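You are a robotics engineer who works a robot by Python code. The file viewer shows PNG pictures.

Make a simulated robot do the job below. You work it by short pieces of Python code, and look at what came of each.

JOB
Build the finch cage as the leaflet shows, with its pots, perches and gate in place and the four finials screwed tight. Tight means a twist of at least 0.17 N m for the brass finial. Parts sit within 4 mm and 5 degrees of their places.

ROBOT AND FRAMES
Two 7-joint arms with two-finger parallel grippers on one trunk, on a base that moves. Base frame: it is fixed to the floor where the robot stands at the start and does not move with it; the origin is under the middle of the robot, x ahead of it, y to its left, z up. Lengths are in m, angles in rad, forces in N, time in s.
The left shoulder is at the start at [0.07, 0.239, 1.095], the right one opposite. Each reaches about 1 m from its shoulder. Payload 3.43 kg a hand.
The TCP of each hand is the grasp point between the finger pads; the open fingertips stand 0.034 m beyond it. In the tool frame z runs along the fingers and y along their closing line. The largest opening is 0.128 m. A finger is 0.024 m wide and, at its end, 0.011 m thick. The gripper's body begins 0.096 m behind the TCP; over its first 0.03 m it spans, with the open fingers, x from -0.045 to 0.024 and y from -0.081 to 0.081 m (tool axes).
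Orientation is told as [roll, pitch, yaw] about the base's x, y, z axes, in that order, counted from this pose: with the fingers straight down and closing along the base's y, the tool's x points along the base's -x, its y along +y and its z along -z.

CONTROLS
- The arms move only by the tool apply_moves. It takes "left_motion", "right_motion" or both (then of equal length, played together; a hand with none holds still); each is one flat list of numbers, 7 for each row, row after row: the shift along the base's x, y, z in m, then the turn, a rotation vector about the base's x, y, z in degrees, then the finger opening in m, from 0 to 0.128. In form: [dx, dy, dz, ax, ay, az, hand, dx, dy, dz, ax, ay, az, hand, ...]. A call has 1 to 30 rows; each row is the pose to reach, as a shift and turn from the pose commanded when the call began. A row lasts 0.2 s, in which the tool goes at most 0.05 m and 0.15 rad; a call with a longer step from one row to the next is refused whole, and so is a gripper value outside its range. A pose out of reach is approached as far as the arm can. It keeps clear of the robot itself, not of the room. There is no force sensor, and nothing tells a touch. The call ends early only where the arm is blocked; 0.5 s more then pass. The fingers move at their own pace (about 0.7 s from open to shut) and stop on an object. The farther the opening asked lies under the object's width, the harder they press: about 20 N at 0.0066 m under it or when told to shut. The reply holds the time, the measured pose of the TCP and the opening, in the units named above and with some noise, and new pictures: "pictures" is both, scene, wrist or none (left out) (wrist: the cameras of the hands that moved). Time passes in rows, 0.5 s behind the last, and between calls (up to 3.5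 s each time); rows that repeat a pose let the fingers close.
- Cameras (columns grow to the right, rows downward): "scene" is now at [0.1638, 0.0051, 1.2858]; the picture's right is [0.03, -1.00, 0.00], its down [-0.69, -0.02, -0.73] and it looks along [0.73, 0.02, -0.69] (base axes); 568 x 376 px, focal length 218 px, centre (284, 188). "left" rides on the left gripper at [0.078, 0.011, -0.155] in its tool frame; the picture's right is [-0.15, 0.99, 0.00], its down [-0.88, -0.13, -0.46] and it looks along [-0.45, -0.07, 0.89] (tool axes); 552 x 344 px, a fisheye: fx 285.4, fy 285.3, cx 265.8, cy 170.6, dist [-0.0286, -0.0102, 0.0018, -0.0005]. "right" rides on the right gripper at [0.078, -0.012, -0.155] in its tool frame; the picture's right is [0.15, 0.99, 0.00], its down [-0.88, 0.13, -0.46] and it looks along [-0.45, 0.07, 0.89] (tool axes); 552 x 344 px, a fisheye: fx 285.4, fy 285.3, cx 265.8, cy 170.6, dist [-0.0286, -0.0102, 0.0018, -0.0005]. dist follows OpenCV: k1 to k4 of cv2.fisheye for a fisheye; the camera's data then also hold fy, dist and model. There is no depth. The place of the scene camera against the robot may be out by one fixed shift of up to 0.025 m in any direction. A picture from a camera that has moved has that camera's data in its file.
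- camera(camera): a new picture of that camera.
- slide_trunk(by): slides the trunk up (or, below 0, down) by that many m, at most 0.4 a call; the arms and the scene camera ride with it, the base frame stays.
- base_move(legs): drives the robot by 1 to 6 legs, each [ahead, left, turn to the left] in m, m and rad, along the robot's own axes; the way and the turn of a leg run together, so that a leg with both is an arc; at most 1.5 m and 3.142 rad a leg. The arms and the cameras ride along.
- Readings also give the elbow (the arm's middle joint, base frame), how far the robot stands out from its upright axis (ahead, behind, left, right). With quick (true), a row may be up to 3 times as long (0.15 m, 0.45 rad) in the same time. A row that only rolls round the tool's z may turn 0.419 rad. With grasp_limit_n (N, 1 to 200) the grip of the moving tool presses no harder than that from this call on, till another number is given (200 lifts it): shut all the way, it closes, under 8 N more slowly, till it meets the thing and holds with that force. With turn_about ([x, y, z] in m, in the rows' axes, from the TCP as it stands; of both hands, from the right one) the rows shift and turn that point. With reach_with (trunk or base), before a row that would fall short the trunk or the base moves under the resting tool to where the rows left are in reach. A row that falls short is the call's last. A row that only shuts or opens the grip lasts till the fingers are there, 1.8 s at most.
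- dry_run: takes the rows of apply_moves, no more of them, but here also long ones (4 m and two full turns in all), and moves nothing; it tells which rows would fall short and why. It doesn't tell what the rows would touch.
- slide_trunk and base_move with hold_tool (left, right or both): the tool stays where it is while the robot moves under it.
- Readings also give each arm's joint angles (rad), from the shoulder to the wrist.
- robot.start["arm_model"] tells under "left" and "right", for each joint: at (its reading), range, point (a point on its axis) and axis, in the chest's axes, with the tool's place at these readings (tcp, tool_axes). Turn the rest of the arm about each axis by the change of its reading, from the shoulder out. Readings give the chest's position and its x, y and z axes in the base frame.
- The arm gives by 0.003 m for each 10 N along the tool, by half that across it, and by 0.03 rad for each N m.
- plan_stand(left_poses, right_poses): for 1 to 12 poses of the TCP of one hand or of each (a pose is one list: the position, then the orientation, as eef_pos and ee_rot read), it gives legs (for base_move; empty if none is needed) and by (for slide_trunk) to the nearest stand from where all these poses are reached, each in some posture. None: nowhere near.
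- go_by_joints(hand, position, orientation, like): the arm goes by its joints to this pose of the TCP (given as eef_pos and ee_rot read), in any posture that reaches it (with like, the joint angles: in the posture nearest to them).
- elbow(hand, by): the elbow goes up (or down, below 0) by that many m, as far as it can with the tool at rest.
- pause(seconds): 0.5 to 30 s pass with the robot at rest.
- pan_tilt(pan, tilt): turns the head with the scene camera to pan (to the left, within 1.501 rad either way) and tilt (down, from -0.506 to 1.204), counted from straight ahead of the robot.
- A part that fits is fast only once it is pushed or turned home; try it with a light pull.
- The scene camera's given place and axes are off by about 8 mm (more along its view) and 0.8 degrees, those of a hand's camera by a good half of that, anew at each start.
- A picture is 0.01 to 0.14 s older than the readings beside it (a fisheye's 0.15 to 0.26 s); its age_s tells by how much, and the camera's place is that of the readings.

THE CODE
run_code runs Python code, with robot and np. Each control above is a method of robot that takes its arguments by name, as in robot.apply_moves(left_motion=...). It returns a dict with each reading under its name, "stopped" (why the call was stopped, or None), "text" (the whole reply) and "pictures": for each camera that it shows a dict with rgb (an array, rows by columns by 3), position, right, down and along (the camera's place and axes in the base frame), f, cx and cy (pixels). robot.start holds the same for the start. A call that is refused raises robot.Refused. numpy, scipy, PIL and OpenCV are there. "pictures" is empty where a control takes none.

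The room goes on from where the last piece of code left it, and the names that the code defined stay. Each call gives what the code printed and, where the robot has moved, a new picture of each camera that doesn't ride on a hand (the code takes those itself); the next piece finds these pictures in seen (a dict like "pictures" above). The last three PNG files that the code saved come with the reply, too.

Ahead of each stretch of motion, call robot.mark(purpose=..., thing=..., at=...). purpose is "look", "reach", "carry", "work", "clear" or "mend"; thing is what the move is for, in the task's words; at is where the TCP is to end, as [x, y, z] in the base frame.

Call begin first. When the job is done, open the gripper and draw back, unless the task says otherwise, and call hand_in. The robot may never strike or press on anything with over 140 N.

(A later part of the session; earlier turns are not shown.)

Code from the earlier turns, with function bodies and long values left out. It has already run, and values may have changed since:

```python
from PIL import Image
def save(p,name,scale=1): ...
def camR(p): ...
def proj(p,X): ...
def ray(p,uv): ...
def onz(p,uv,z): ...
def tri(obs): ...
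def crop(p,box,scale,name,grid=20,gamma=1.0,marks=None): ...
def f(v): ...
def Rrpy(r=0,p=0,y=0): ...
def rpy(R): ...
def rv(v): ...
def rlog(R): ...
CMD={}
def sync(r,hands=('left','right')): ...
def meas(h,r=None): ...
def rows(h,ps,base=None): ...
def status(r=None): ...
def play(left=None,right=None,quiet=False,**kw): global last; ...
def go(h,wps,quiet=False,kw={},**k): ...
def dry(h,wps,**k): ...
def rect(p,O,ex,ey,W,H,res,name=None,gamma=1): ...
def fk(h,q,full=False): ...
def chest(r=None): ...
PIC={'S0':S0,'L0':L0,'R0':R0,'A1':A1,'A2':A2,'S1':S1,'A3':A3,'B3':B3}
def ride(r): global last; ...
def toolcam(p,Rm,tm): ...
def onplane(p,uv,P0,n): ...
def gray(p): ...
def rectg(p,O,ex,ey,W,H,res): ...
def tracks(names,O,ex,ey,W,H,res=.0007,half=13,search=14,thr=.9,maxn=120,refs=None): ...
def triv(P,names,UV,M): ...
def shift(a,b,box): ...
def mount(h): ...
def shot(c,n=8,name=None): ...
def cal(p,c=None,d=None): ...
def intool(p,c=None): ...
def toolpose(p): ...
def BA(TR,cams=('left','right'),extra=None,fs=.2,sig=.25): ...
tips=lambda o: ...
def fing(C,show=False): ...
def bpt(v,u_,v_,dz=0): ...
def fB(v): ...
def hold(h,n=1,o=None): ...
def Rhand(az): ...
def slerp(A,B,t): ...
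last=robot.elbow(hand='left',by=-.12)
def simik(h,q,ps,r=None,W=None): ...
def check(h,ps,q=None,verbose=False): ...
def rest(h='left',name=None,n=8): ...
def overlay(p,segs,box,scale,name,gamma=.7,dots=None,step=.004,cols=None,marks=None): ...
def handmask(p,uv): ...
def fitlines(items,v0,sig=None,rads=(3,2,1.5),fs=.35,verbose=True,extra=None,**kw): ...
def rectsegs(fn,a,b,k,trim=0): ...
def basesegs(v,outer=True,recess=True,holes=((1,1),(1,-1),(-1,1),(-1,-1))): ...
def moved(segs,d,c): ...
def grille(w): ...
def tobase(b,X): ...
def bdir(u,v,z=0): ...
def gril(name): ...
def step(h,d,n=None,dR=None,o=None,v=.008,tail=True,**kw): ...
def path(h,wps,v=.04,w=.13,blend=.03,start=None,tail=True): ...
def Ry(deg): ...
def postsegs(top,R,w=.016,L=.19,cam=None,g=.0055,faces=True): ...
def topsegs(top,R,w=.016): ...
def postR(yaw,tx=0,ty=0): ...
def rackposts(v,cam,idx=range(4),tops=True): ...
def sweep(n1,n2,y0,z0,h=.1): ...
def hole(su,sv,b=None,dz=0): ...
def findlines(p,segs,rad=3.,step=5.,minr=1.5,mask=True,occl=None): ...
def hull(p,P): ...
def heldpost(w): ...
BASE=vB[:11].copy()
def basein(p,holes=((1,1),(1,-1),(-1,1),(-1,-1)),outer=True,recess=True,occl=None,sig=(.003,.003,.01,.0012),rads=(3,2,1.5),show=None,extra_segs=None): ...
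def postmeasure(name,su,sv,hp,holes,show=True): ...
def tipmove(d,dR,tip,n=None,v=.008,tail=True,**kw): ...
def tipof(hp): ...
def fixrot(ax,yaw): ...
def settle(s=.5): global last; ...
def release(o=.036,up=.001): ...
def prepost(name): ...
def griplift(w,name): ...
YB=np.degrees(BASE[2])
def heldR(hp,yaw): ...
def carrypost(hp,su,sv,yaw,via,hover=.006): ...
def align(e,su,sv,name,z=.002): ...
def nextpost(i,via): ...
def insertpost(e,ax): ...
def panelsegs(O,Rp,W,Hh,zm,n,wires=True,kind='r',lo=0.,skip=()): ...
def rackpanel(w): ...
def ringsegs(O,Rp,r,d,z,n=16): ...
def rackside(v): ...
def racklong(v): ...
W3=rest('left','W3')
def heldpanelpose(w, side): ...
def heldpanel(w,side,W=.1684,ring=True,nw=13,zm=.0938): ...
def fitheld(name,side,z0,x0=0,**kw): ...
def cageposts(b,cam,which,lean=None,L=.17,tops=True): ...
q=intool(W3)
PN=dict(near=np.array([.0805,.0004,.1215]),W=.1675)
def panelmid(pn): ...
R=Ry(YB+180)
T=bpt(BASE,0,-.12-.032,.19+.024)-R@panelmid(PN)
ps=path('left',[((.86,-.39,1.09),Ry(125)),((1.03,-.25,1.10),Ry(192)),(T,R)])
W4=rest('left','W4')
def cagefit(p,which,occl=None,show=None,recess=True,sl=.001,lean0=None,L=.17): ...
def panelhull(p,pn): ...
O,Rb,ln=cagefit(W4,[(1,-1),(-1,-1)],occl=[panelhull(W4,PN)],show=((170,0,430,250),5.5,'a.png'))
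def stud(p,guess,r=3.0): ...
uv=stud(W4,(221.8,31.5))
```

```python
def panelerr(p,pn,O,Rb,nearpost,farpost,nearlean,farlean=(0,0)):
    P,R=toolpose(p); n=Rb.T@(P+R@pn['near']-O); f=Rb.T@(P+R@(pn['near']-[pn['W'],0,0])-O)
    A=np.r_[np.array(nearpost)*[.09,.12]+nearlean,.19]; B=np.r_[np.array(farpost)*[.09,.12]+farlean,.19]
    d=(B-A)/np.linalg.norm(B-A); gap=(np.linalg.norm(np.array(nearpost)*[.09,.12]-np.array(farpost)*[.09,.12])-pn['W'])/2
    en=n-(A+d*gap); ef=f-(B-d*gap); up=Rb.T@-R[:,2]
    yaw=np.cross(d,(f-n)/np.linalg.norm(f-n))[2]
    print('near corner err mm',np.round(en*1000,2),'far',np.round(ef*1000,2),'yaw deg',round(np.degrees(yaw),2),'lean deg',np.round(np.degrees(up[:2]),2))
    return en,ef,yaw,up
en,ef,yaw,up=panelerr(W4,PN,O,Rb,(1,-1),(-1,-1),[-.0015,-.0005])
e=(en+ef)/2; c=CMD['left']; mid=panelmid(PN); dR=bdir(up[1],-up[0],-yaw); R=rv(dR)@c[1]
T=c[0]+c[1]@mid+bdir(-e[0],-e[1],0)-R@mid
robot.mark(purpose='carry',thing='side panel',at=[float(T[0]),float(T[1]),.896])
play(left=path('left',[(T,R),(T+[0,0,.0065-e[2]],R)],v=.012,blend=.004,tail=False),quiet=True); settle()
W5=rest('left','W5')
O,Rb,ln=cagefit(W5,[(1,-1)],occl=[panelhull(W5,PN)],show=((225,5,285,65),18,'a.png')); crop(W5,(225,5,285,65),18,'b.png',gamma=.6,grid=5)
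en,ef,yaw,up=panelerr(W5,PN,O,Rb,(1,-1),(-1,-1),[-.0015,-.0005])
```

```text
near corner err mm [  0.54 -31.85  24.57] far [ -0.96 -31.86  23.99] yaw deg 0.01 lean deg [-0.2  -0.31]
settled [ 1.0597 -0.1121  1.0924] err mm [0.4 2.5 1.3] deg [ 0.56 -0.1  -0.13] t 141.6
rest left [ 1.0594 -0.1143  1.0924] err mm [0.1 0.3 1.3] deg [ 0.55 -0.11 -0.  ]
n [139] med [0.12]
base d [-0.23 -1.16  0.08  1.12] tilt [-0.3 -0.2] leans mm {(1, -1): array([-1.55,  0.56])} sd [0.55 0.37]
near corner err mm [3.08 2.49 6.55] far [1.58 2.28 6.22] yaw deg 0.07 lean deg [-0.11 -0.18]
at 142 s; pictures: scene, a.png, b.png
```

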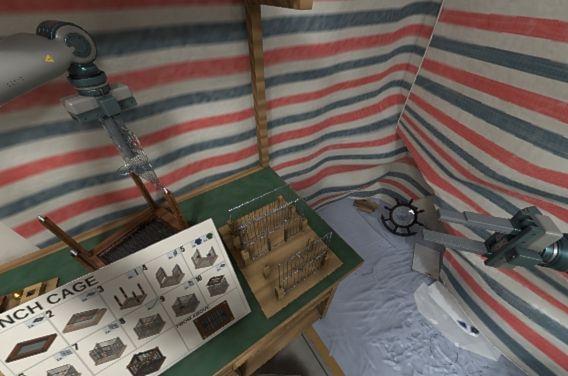

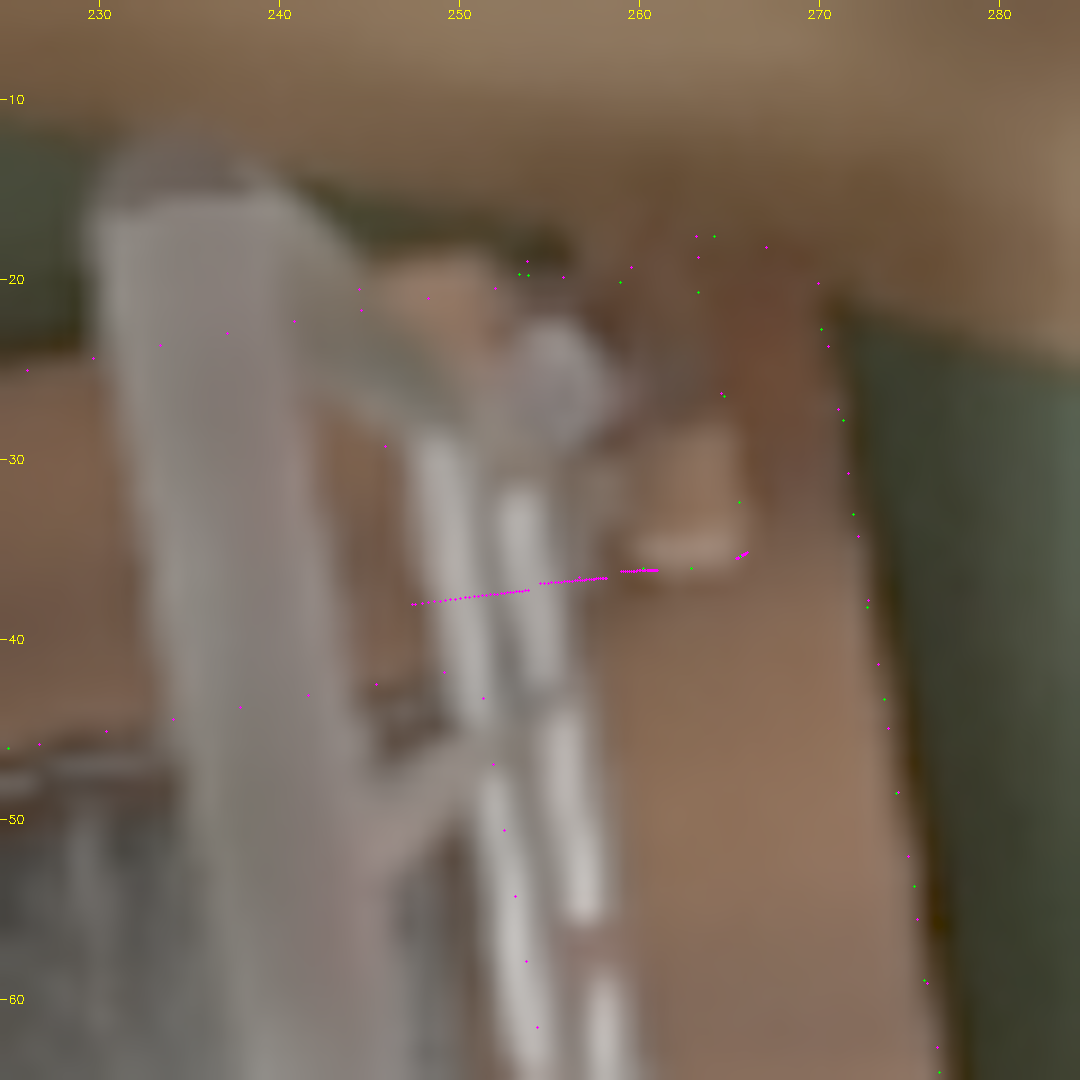

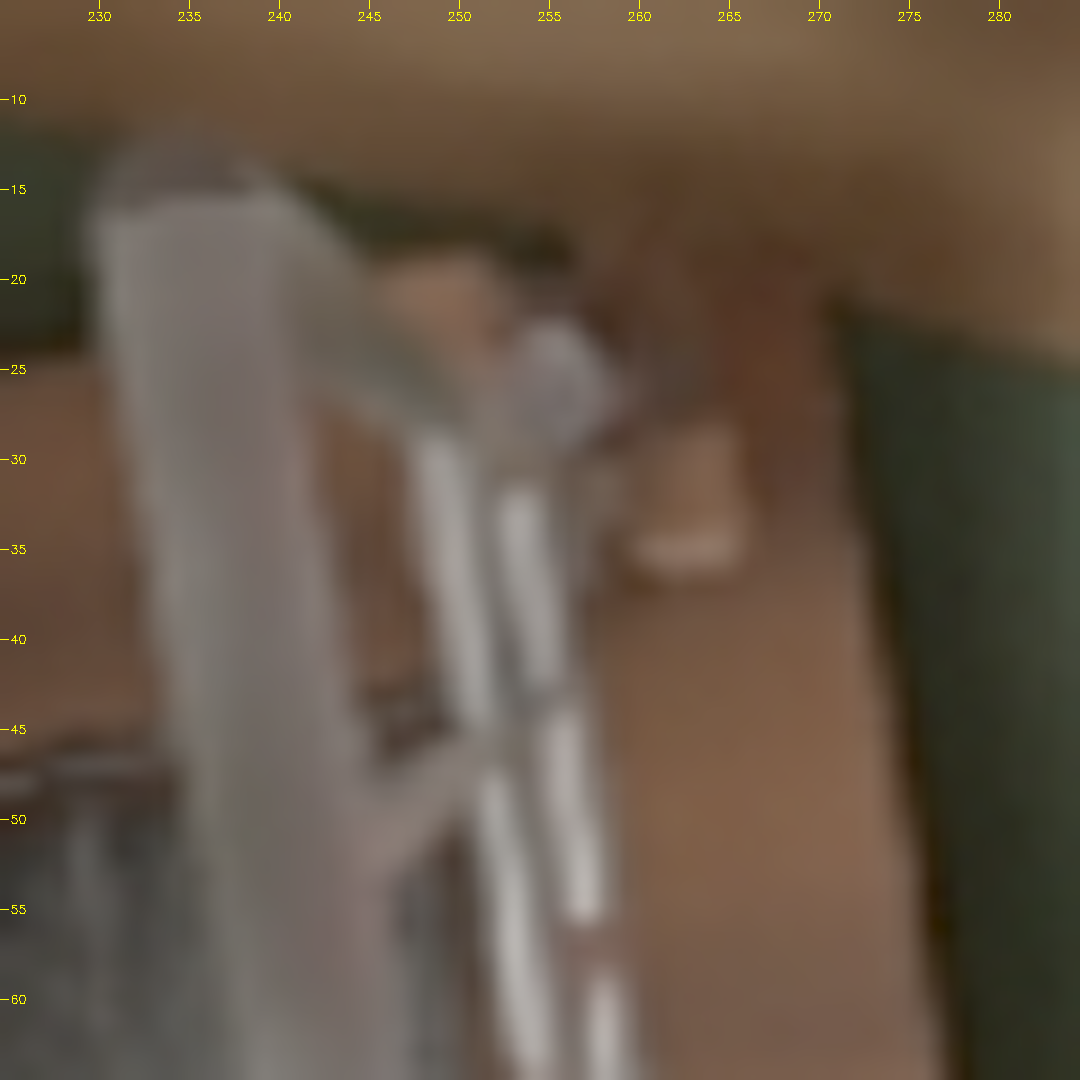

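```python
q=intool(W5); P,R=toolpose(W5); zt=(R.T@(O+Rb@[.09,-.12,.19]-P))[2]; print('post top in tool z',zt)
print('stud',onz(q,(255.3,25.9),zt-.0155)*1000,'post corners',onz(q,[(265.7,35.7),(245.3,19.2),(251.7,18.3)],zt)*1000)
print('rail',onz(q,[(253.3,31.4),(256.8,54),(258.3,62)],.1215)*1000,onz(q,[(234.8,16.0)],-.066)*1000)
print('model post top',R.T@(O+Rb@[.09,-.12,.19]-P)*1000, R.T@(O+Rb@[-.09,-.12,.19]-P)*1000)
```

```text
post top in tool z 0.12805345703101237
stud [ 84.7608   2.4937 112.5535] post corners [[ 74.1796  10.4907 128.0535]
 [ 93.8263  -6.1404 128.0535]
 [ 93.6865  -0.004  128.0535]]
rail [[ 80.1221  -0.3418 121.5   ]
 [ 57.6751  -0.5185 121.5   ]
 [ 49.6989  -0.3271 121.5   ]] [[ 80.4627   0.4572 -66.    ]]
model post top [ 85.1641   2.4174 128.0535] [-94.8354   2.6974 127.6961]
at 142 s; pictures: none, as the robot has not moved
```

```python
PN['near']=np.array([.0803,.0003,.1215])
step('left',bdir(-.0018,-.0022,-.003),n=1,tail=False); settle()
W6=rest('left','W6')
O,Rb,ln=cagefit(W6,[(1,-1)],occl=[panelhull(W6,PN)])
en,ef,yaw,up=panelerr(W6,PN,O,Rb,(1,-1),(-1,-1),[-.0008,.0002])
def zoomnear(p,pn,O,Rb,post,lean=(0,0),name='a.png',half=24):
    P,R=toolpose(p); q=cal(p); top=O+Rb@np.r_[np.array(post)*[.09,.12]+lean,.19]; u,v=proj(q,top).astype(int)
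    bx=(u-half,max(v-half,0),u+half,max(v-half,0)+2*half)
    S=rectsegs(lambda a,b:top+Rb@[a,b,0],.018,.018,'e')+[(P+R@pn['near'],P+R@(pn['near']-[.03,0,0]))]
    Image.fromarray(np.hstack([overlay(q,[],bx,15,None,gamma=.6),overlay(q,S,bx,15,None,gamma=.6,step=.001,cols=[(255,0,255)]*4+[(0,255,255)],marks=[proj(q,top+[0,0,.0155])])])).save(name)
zoomnear(W6,PN,O,Rb,(1,-1),[-.0008,.0002])
```

```text
step -> [ 1.0615 -0.1147  1.0886] err mm [2.9 2.6 0.5] deg [ 0.56 -0.1  -0.13] open 0.0029 elbow [0.8728, 0.1635, 1.2573] t 142.1
settled [ 1.0614 -0.1148  1.0885] err mm [2.8 2.5 0.4] deg [ 0.56 -0.1  -0.13] t 142.6
rest left [ 1.0598 -0.1165  1.0887] err mm [1.2 0.8 0.6] deg [ 0.58 -0.07 -0.07]
n [141] med [0.1]
base d [ 0.46 -0.49  0.02  0.77] tilt [-0.3 -0. ] leans mm {(1, -1): array([-1.41,  0.35])} sd [0.43 0.35]
near corner err mm [ 0.88 -0.51  3.2 ] far [ 0.08 -0.05  2.91] yaw deg -0.16 lean deg [-0.1  -0.22]
at 143 s; pictures: scene, a.png
```

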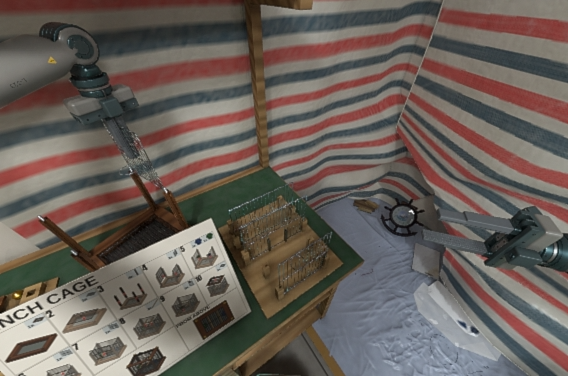

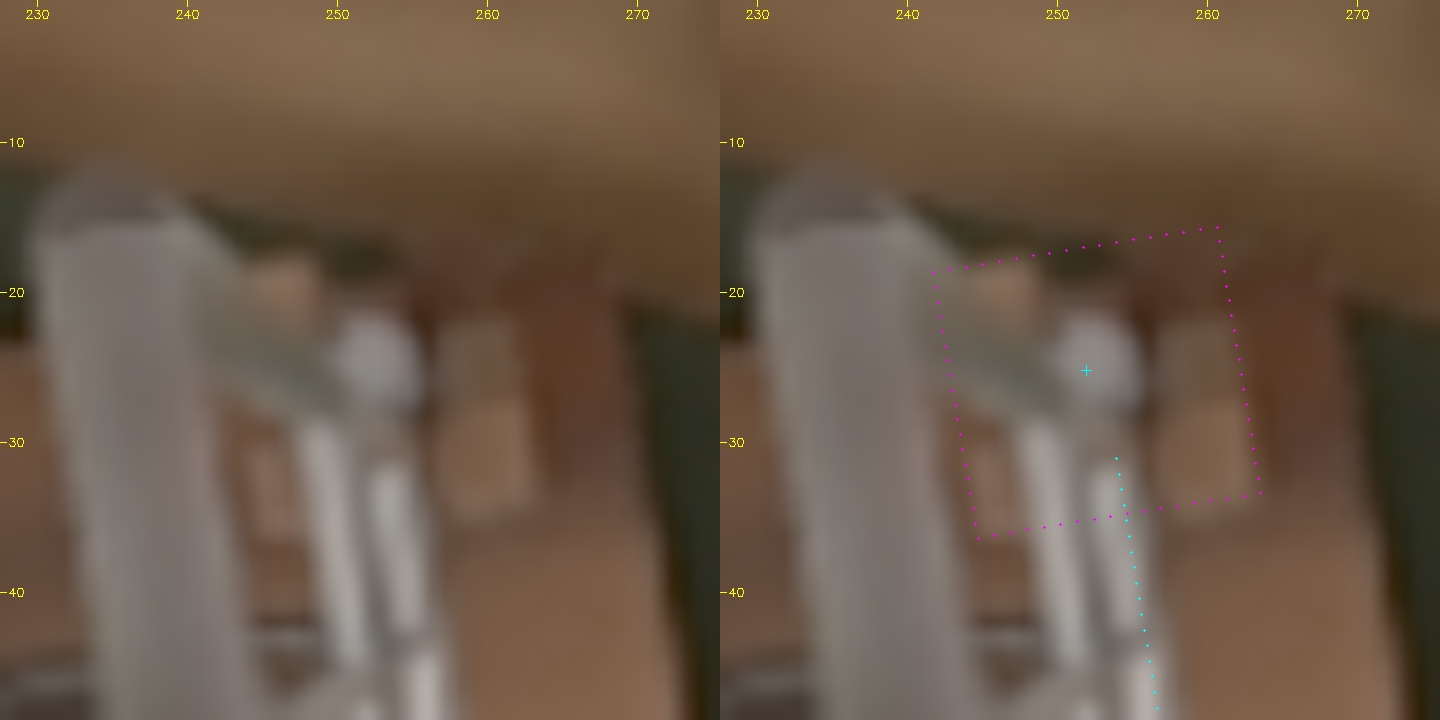

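```python
z0=last['left_eef_pos'][2]-CMD['left'][0][2]
step('left',bdir(-.0004,.0002,-.009),n=3,tail=False); settle()
print('give',last['left_eef_pos'][2]-CMD['left'][0][2]-z0)
W7=rest('left','W7')
O,Rb,ln=cagefit(W7,[(1,-1)],occl=[panelhull(W7,PN)])
en,ef,yaw,up=panelerr(W7,PN,O,Rb,(1,-1),(-1,-1),[-.0008,.0002]); zoomnear(W7,PN,O,Rb,(1,-1),[-.0008,.0002])
print('ring shift',shift(W6,W7,(198,125,215,160)),'top end',shift(W6,W7,(228,8,242,30)))
```

```text
step -> [ 1.0579 -0.1163  1.0792] err mm [-0.2  1.   0.1] deg [ 0.56 -0.1  -0.13] open 0.0029 elbow [0.8778, 0.1669, 1.2511] t 143.6
settled [ 1.0578 -0.1162  1.0792] err mm [-0.3  1.1  0.1] deg [ 0.56 -0.1  -0.13] t 144.1
give -0.000300000000000189
rest left [ 1.0575 -0.117   1.08  ] err mm [-0.6  0.3  0.9] deg [ 0.63 -0.06 -0.15]
Traceback (most recent call last):
  File "code97", line 6, in <module>
    O,Rb,ln=cagefit(W7,[(1,-1)],occl=[panelhull(W7,PN)])
            ~~~~~~~^^^^^^^^^^^^^^^^^^^^^^^^^^^^^^^^^^^^^
  File "code92", line 13, in cagefit
    w,sd,d=fitlines([(q,fn)],np.r_[BASE[:4],0,0,l0],np.r_[.003,.003,.01,.0012,.0013,.0013,[sl]*(2*n)],occl=occl)
           ~~~~~~~~^^^^^^^^^^^^^^^^^^^^^^^^^^^^^^^^^^^^^^^^^^^^^^^^^^^^^^^^^^^^^^^^^^^^^^^^^^^^^^^^^^^^^^^^^^^^^
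  File "code45", line 75, in fitlines
    s=least_squares(res,v,x_scale=np.minimum(sig,.01)); v=s.x
  File "code45", line 71, in res
    E.append(np.sum((proj(p,A[i]+(B[i]-A[i])*t[:,None])-uv)*nr,1))
                            ~^^^
IndexError: index 16 is out of bounds for axis 0 with size 16
at 144 s; pictures: scene
```

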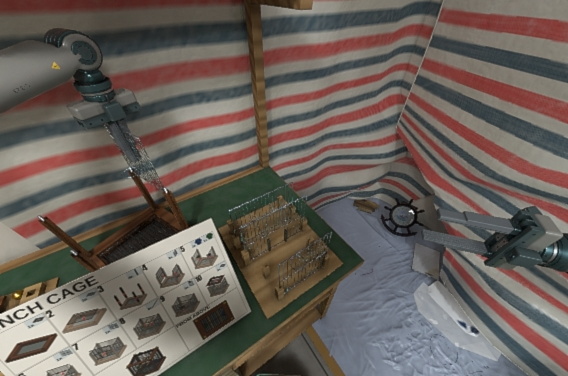

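```python
def cageposts(b,cam,which,lean=None,L=.17,tops=True):
    S=[]
    for i,(su,sv) in enumerate(which):
        l=np.zeros(2) if lean is None else lean[2*i:2*i+2]
        foot=bpt(b,su*.09,sv*.12); top=bpt(b,su*.09+l[0],sv*.12+l[1],.19)
        z=(foot-top)/np.linalg.norm(foot-top); x=rv([0,0,b[2]])[:,0]; x=x-z*(x@z); R=np.stack([x,np.cross(z,x),z],1)
        x0=rv([0,0,BASE[2]])[:,0]; z0=np.array([0,0,-1.]); R0n=np.stack([x0,np.cross(z0,x0),z0],1)
        cl=R0n.T@(cam-bpt(BASE,su*.09,sv*.12,.19))
        if np.hypot(cl[0],cl[1])>.04: S+=postsegs(top,R,w=.018,L=L,cam=top+R@cl,g=.0044)
        if tops: S+=topsegs(top,R,.018)
    return S
O,Rb,ln=cagefit(W7,[(1,-1)],occl=[panelhull(W7,PN)])
en,ef,yaw,up=panelerr(W7,PN,O,Rb,(1,-1),(-1,-1),[-.0008,.0002]); zoomnear(W7,PN,O,Rb,(1,-1),[-.0008,.0002])
print('ring shift',shift(W6,W7,(198,125,215,160)),'top end',shift(W6,W7,(228,8,242,30)))
Image.fromarray(np.hstack([overlay(p,[],(195,0,300,180),6,None,gamma=.7) for p in (W6,W7)])).save('b.png')
```

```text
n [142] med [0.1]
base d [ 0.4   0.08 -0.05  1.61] tilt [0.1 0.3] leans mm {(1, -1): array([-0.85, -0.1 ])} sd [0.4  0.39]
near corner err mm [-1.46 -0.68 -6.34] far [-2.26 -0.19 -6.69] yaw deg -0.17 lean deg [-0.12 -0.23]
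ring shift [0.0138 0.0226] top end [-0.5591 -0.3756]
at 144 s; pictures: a.png, b.png
```

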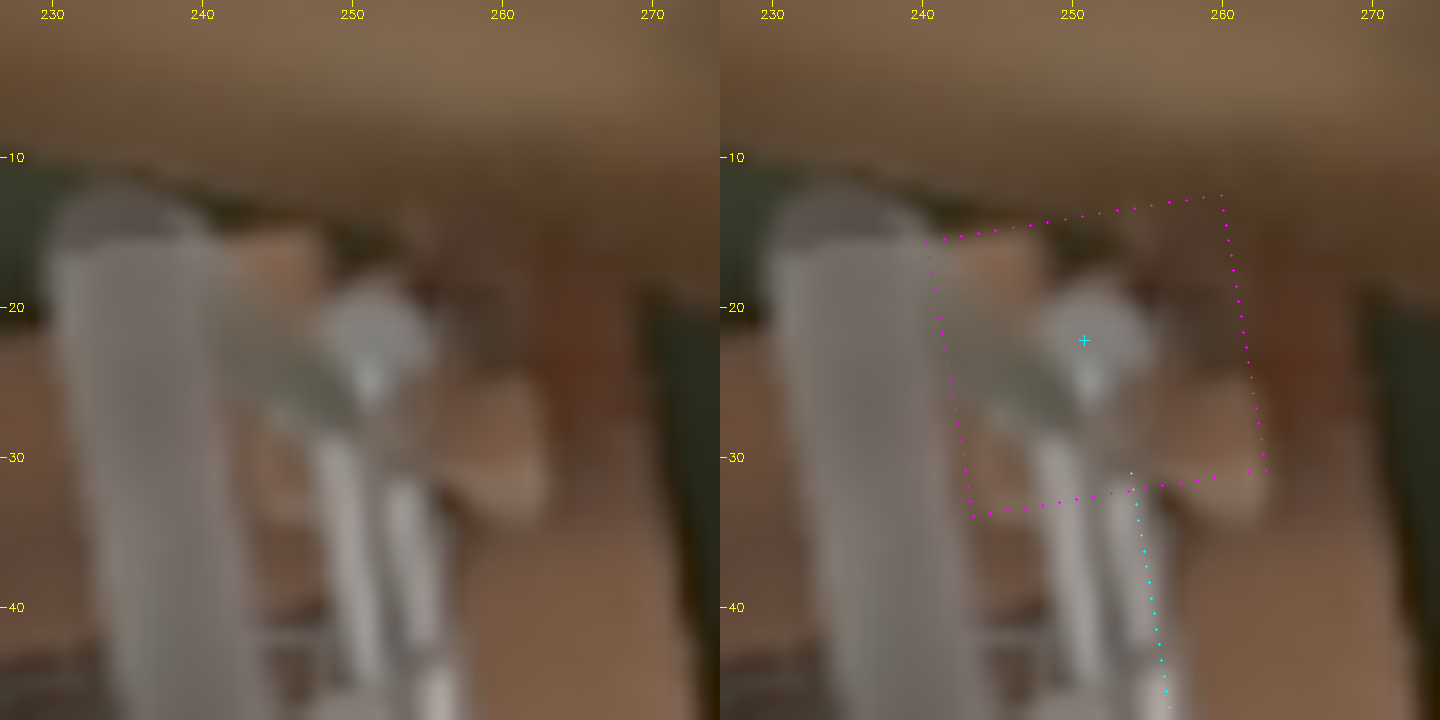

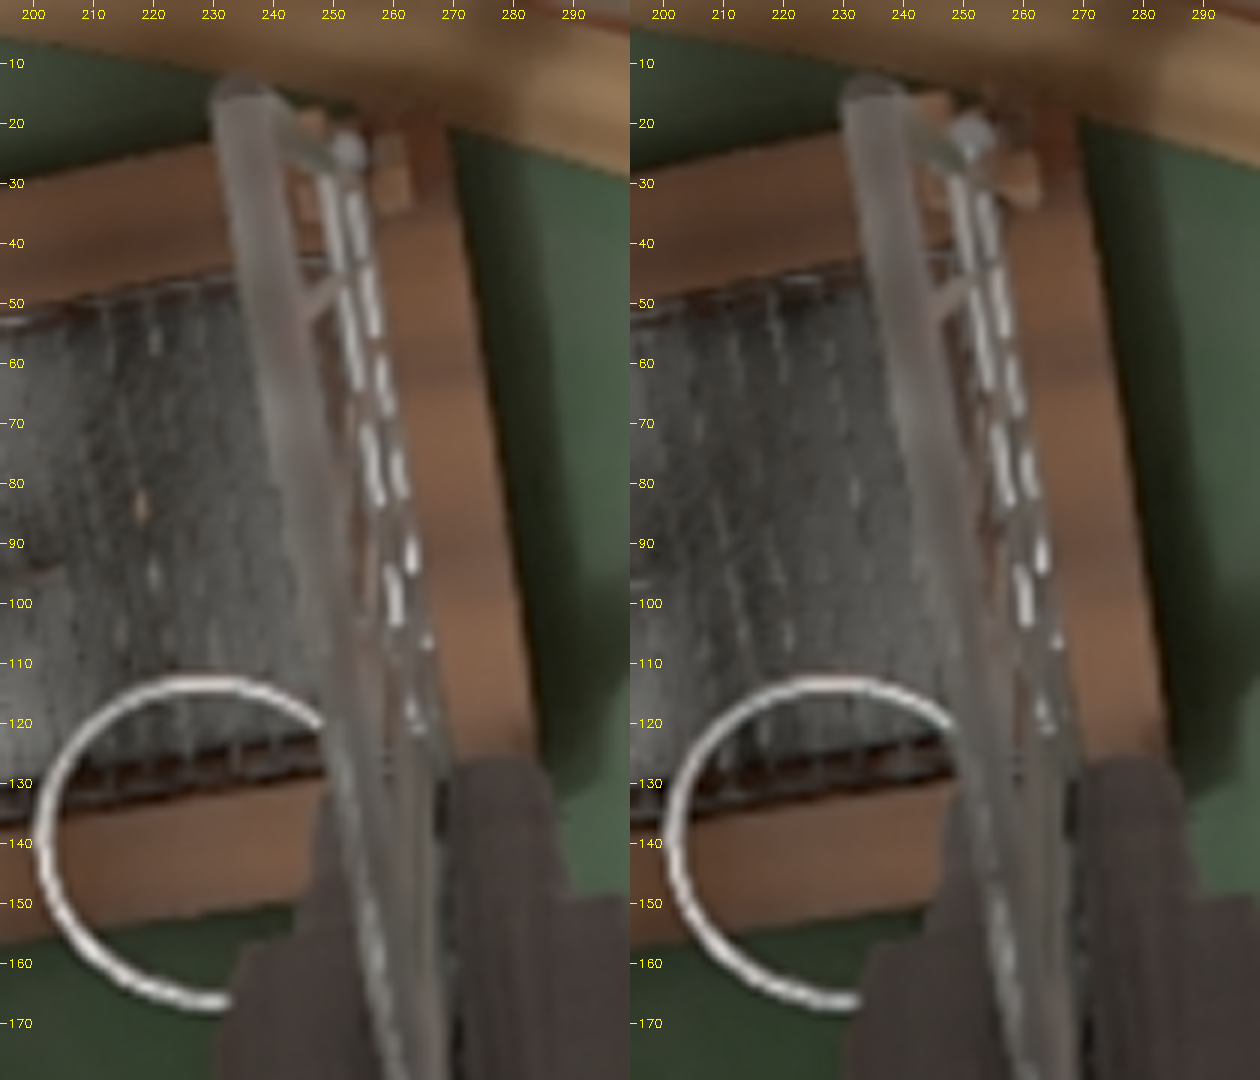

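```python
robot.mark(purpose='work',thing='side panel',at=[1.058,-.117,.896])
c=CMD['left']; p1=c[0]+bdir(.0012,.0003,0); zc=c[0][2]
ps=[[np.r_[p1[:2],zc-d],c[1],0.] for d in (.006,.018,.034,.052,.070,.088)]; check('left',ps)
play(left=ps,quiet=True); err=np.array(last['left_eef_pos'])-CMD['left'][0]; print(err*1000,last['stopped'])
if err[2]<.005 and not last['stopped']:
    ps=[[np.r_[p1[:2],zc-d],c[1],0.] for d in (.106,.124,.142,.158,.171,.178)]; check('left',ps)
    play(left=ps,quiet=True); settle()
W8=rest('left','W8')
O,Rb,ln=cagefit(W8,[],occl=[panelhull(W8,PN)])
en,ef,yaw,up=panelerr(W8,PN,O,Rb,(1,-1),(-1,-1),[0,0]); print('ring shift',shift(W6,W8,(198,125,215,160))); save(W8,'a.png',2.5)
```

```text
check left: rows 6 shelf gap elbow 0.093 fore 0.062 leaflet gap 0.146 elbow z 1.218..1.252 miss 0.0000 joint margin [1.32 1.35 1.07 1.07 1.27 0.26 1.49] end q [ 1.53  0.96 -1.49  1.44 -1.6   1.61  1.51] elbow [0.875 0.169 1.218]
[-0.7825 -0.0874  0.1086] None
check left: rows 6 shelf gap elbow 0.133 fore 0.136 leaflet gap 0.120 elbow z 1.183..1.213 miss 0.0000 joint margin [1.46 1.35 1.03 1.07 1.22 0.44 1.49] end q [ 1.4   0.95 -1.54  1.42 -1.65  1.45  1.51] elbow [0.874 0.166 1.183]
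settled [ 1.0578 -0.1149  0.9008] err mm [-1.3  1.6 -0.3] deg [ 0.56 -0.1  -0.13] t 147.9
rest left [ 1.0572 -0.1155  0.9018] err mm [-1.9  1.1  0.7] deg [ 0.6  -0.07 -0.17]
n [184] med [0.09]
base d [-0.18  0.51  0.01  2.4 ] tilt [-1.3  1. ] leans mm {} sd []
near corner err mm [  -1.34    0.51 -185.33] far [  -1.34    1.07 -185.87] yaw deg -0.19 lean deg [-0.18 -0.26]
ring shift [ 0.0929 -0.0212]
at 148 s; pictures: scene, a.png
```

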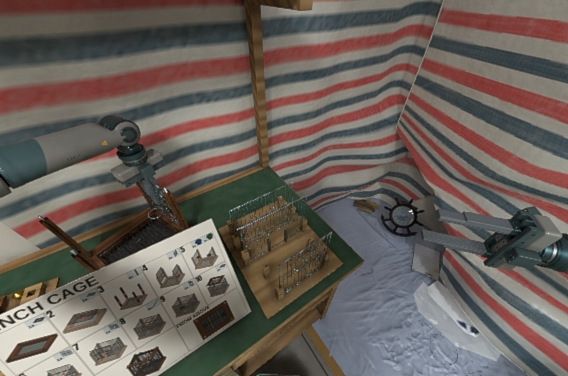

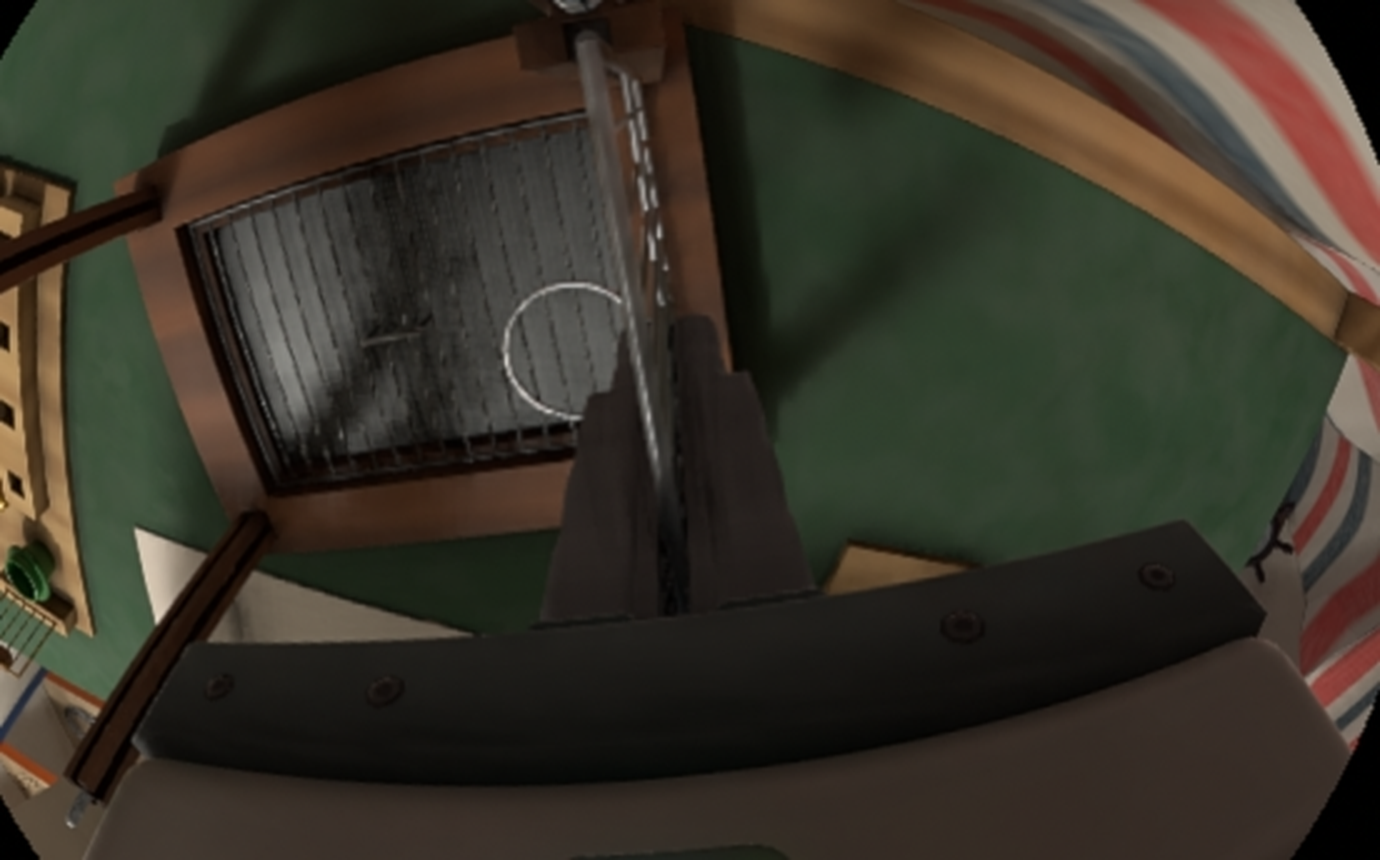

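```python
status()
print(CMD)
print(list(PIC.keys()))
```

```text
left pos [ 1.0578 -0.1149  0.9008] rpy [-0.003  0.002 -2.73 ] open 0.0029 | err mm [-1.3  1.6 -0.3] deg [ 0.6 -0.1 -0.1]
   q [1.395, 0.956, -1.531, 1.429, -1.662, 1.456, 1.513] elbow [0.8767, 0.1698, 1.1807]
right pos [ 0.4303 -0.6181  1.0468] rpy [-1.571 -0.003  2.267] open 0.0593 | err mm [ 0.3  1.9 -3.2] deg [ 0.1  0.1 -0.1]
   q [0.269, 1.566, -0.789, 2.002, 0.15, 0.922, -0.599] elbow [-0.0431, -0.6945, 1.2085]
t 147.9 chest [0.2686, -0.0981, 1.2262] base [0.2664, -0.0969, -0.623] stopped None
{'left': [array([ 1.0591, -0.1165,  0.9011]), array([[ 0.9156,  0.4021, -0.0011],
       [ 0.4021, -0.9156, -0.0063],
       [-0.0035,  0.0053, -1.    ]]), 0.0], 'right': [array([ 0.43, -0.62,  1.05]), array([[ 0.6428,  0.    ,  0.766 ],
       [-0.766 ,  0.    ,  0.6428],
       [ 0.    , -1.    ,  0.    ]]), np.float64(0.06)]}
['S0', 'L0', 'R0', 'A1', 'A2', 'S1', 'A3', 'B3', 'L1', 'L2', 'S2', 'L3', 'S3', 'L4', 'A4', 'A4b', 'L4b', 'S4', 'A5', 'A6', 'L5', 'A7', 'L6', 'A8', 'L7', 'A9', 'L7b', 'L8', 'A10', 'L9', 'L10', 'L11', 'L12', 'L13', 'P1', 'P2', 'P3', 'P4', 'P5', 'P5b', 'P6', 'P7', 'P8', 'P9', 'P10', 'P11', 'P12', 'P13', 'P14', 'Q1', 'Q2', 'Q3', 'Q4', 'Q5', 'Q6', 'Q7', 'Q8', 'Q9', 'Q10', 'Q11', 'Q12', 'Q13', 'Q14', 'W1', 'W2', 'W3', 'W4', 'W5', 'W6', 'W7', 'W8']
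at 148 s; pictures: none, as the robot has not moved
```

```python
robot.mark(purpose='work',thing='right side panel',at=[1.059,-0.1166,0.8955])
step('left',[0,0,-.0062],n=2)
settle()
W9=rest('left','W9')
A=shot('scene',8,'A11')
save(W9,'a.png',2)
crop(A,(220,0,460,160),5,'b.png',gamma=.7)
```

```text
step -> [ 1.0591 -0.1164  0.8964] err mm [0.  0.1 1.5] deg [ 0.52  0.01 -0.13] open 0.0029 elbow [0.8774, 0.1672, 1.1791] t 148.7
settled [ 1.0591 -0.1164  0.8964] err mm [0.  0.1 1.5] deg [ 0.52  0.01 -0.13] t 149.2
rest left [ 1.0572 -0.1161  0.8966] err mm [-1.9  0.4  1.7] deg [ 0.56 -0.04 -0.12]
at 149 s; pictures: scene, a.png, b.png
```

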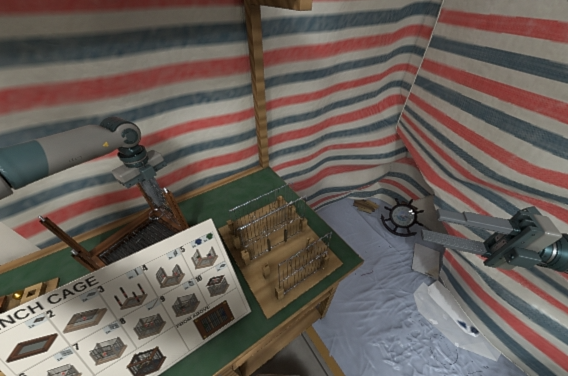

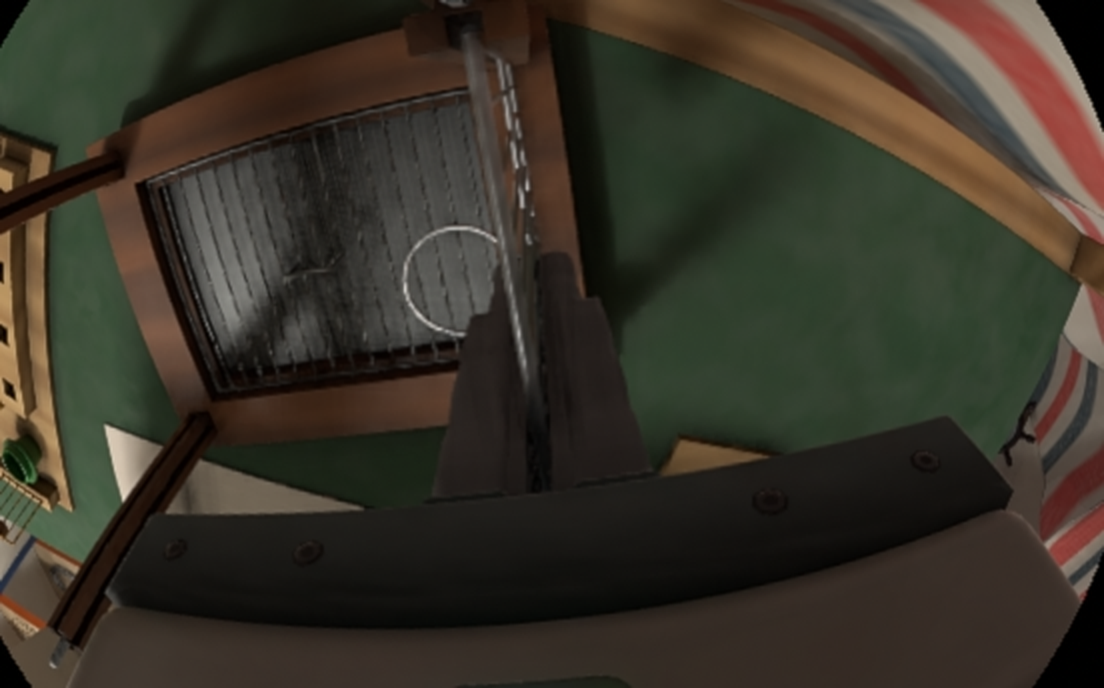

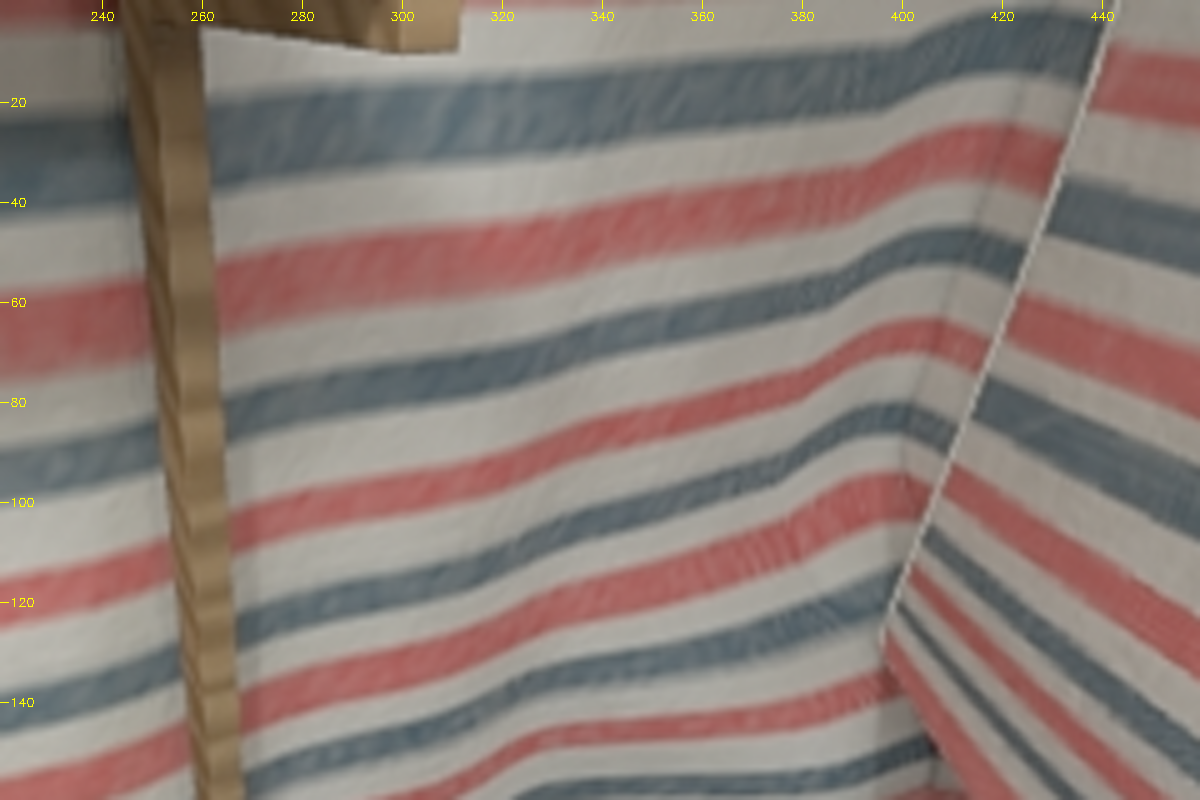

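```python
step('left',[0,0,-.0035],n=1)
```

```text
step -> [ 1.0591 -0.1164  0.8964] err mm [0.  0.1 5. ] deg [ 0.52  0.01 -0.13] open 0.0029 elbow [0.8771, 0.1674, 1.1781] t 149.8
at 150 s; pictures: scene
```

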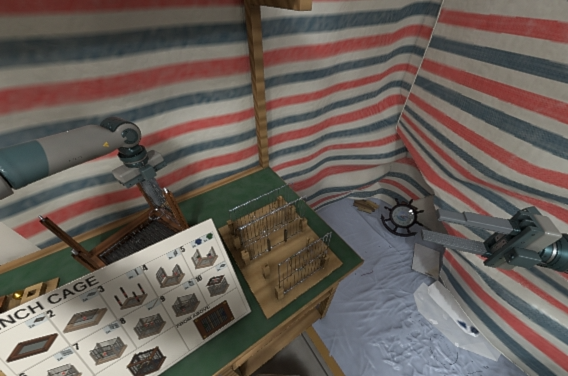

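```python
robot.mark(purpose='clear',thing='right side panel',at=[1.059,-0.1166,1.07])
c=CMD['left']; p=c[0]+[0,0,.004]
rel=[[p,c[1],0.0],[p,c[1],.024]]
ps=rel+path('left',[[[p[0],p[1],1.07],None,.024]],start=[p,c[1],.024],v=.035)
check('left',ps)
play(left=ps)
settle()
W10=rest('left','W10'); save(W10,'a.png',2)
A=shot('scene',8,'A11'); crop(A,(20,150,220,290),6,'b.png',gamma=.6)
```

```text
check left: rows 10 shelf gap elbow 0.094 fore 0.065 leaflet gap 0.116 elbow z 1.179..1.251 miss 0.0000 joint margin [1.33 1.35 1.04 1.08 1.21 0.27 1.49] end q [ 1.64  0.95 -1.46  1.41 -1.55  1.74  1.5 ] elbow [0.874 0.163 1.251]
left pos [ 1.0596 -0.1154  1.0719] rpy [-0.005  0.    -2.73 ] open 0.0235 | err mm [0.5 1.1 1.9] deg [ 0.6  0.1 -0.1]
   q [1.655, 0.955, -1.468, 1.426, -1.55, 1.749, 1.51] elbow [0.8758, 0.168, 1.2507]
right pos [ 0.4306 -0.6183  1.0471] rpy [-1.571 -0.003  2.267] open 0.0593 | err mm [ 0.6  1.7 -2.9] deg [ 0.1  0.1 -0.1]
   q [0.271, 1.569, -0.787, 2.005, 0.154, 0.922, -0.595] elbow [-0.0427, -0.6955, 1.2089]
t 152.4 chest [0.2691, -0.0983, 1.2234] base [0.2664, -0.0969, -0.623] stopped None
settled [ 1.0596 -0.1156  1.0719] err mm [0.5 0.9 1.9] deg [ 0.62  0.05 -0.13] t 152.9
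rest left [ 1.0585 -0.1161  1.0709] err mm [-0.6  0.4  0.9] deg [ 0.56  0.02 -0.11]
at 153 s; pictures: scene, a.png, b.png
```

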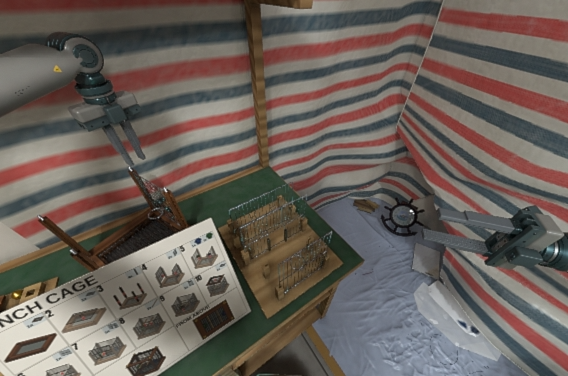

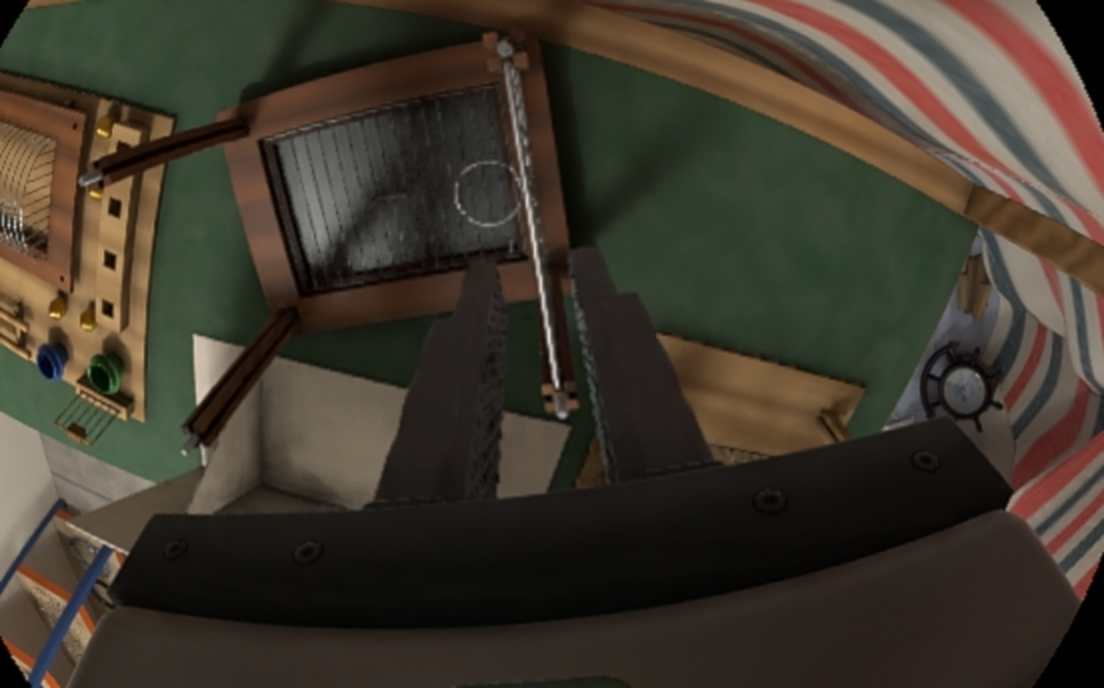

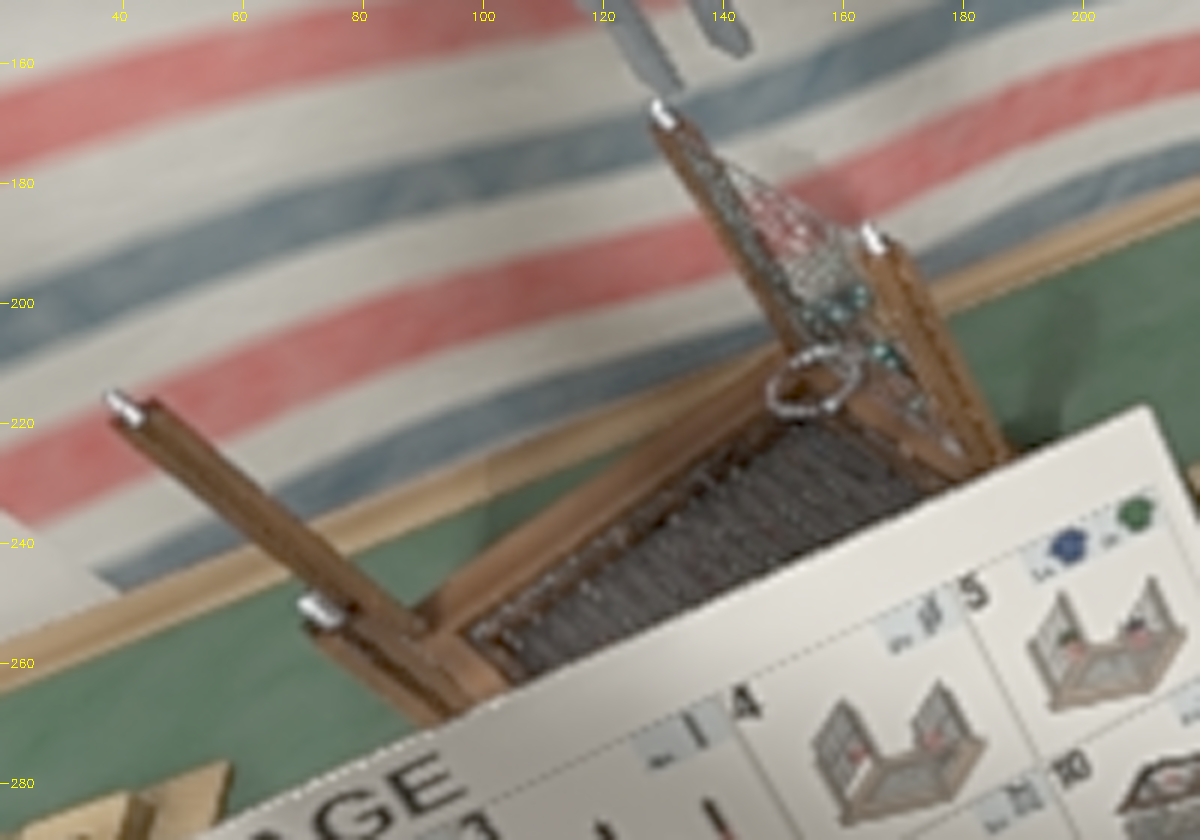

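```python
q=cal(W10)
a=overlay(q,[],(255,175,305,225),12,None,gamma=.6); b=overlay(q,[],(228,0,278,50),12,None,gamma=.6)
Image.fromarray(np.hstack([a,b])).save('a.png')
print(PIC['W1']['cmd'],PIC['W2']['cmd'],PIC['W3']['cmd'],PIC['W4']['cmd'])
save(PIC['W1'],'b.png',2); save(PIC['W4'],'c.png',2)
```

```text
[array([ 0.681, -0.398,  0.985]), array([[-0., -1.,  0.],
       [-1.,  0.,  0.],
       [ 0.,  0., -1.]]), array(0.024)] [array([ 0.6808, -0.3992,  0.87  ]), array([[ 0.0017, -1.    ,  0.    ],
       [-1.    , -0.0017,  0.    ],
       [ 0.    ,  0.    , -1.    ]]), array(0.)] [array([ 0.6808, -0.3992,  1.085 ]), array([[ 0.0017, -1.    ,  0.    ],
       [-1.    , -0.0017,  0.    ],
       [ 0.    ,  0.    , -1.    ]]), array(0.)] [array([ 1.0718, -0.1446,  1.1089]), array([[ 0.9156,  0.4022,  0.    ],
       [ 0.4022, -0.9156,  0.    ],
       [ 0.    ,  0.    , -1.    ]]), array(0.)]
at 153 s; pictures: a.png, b.png, c.png
```

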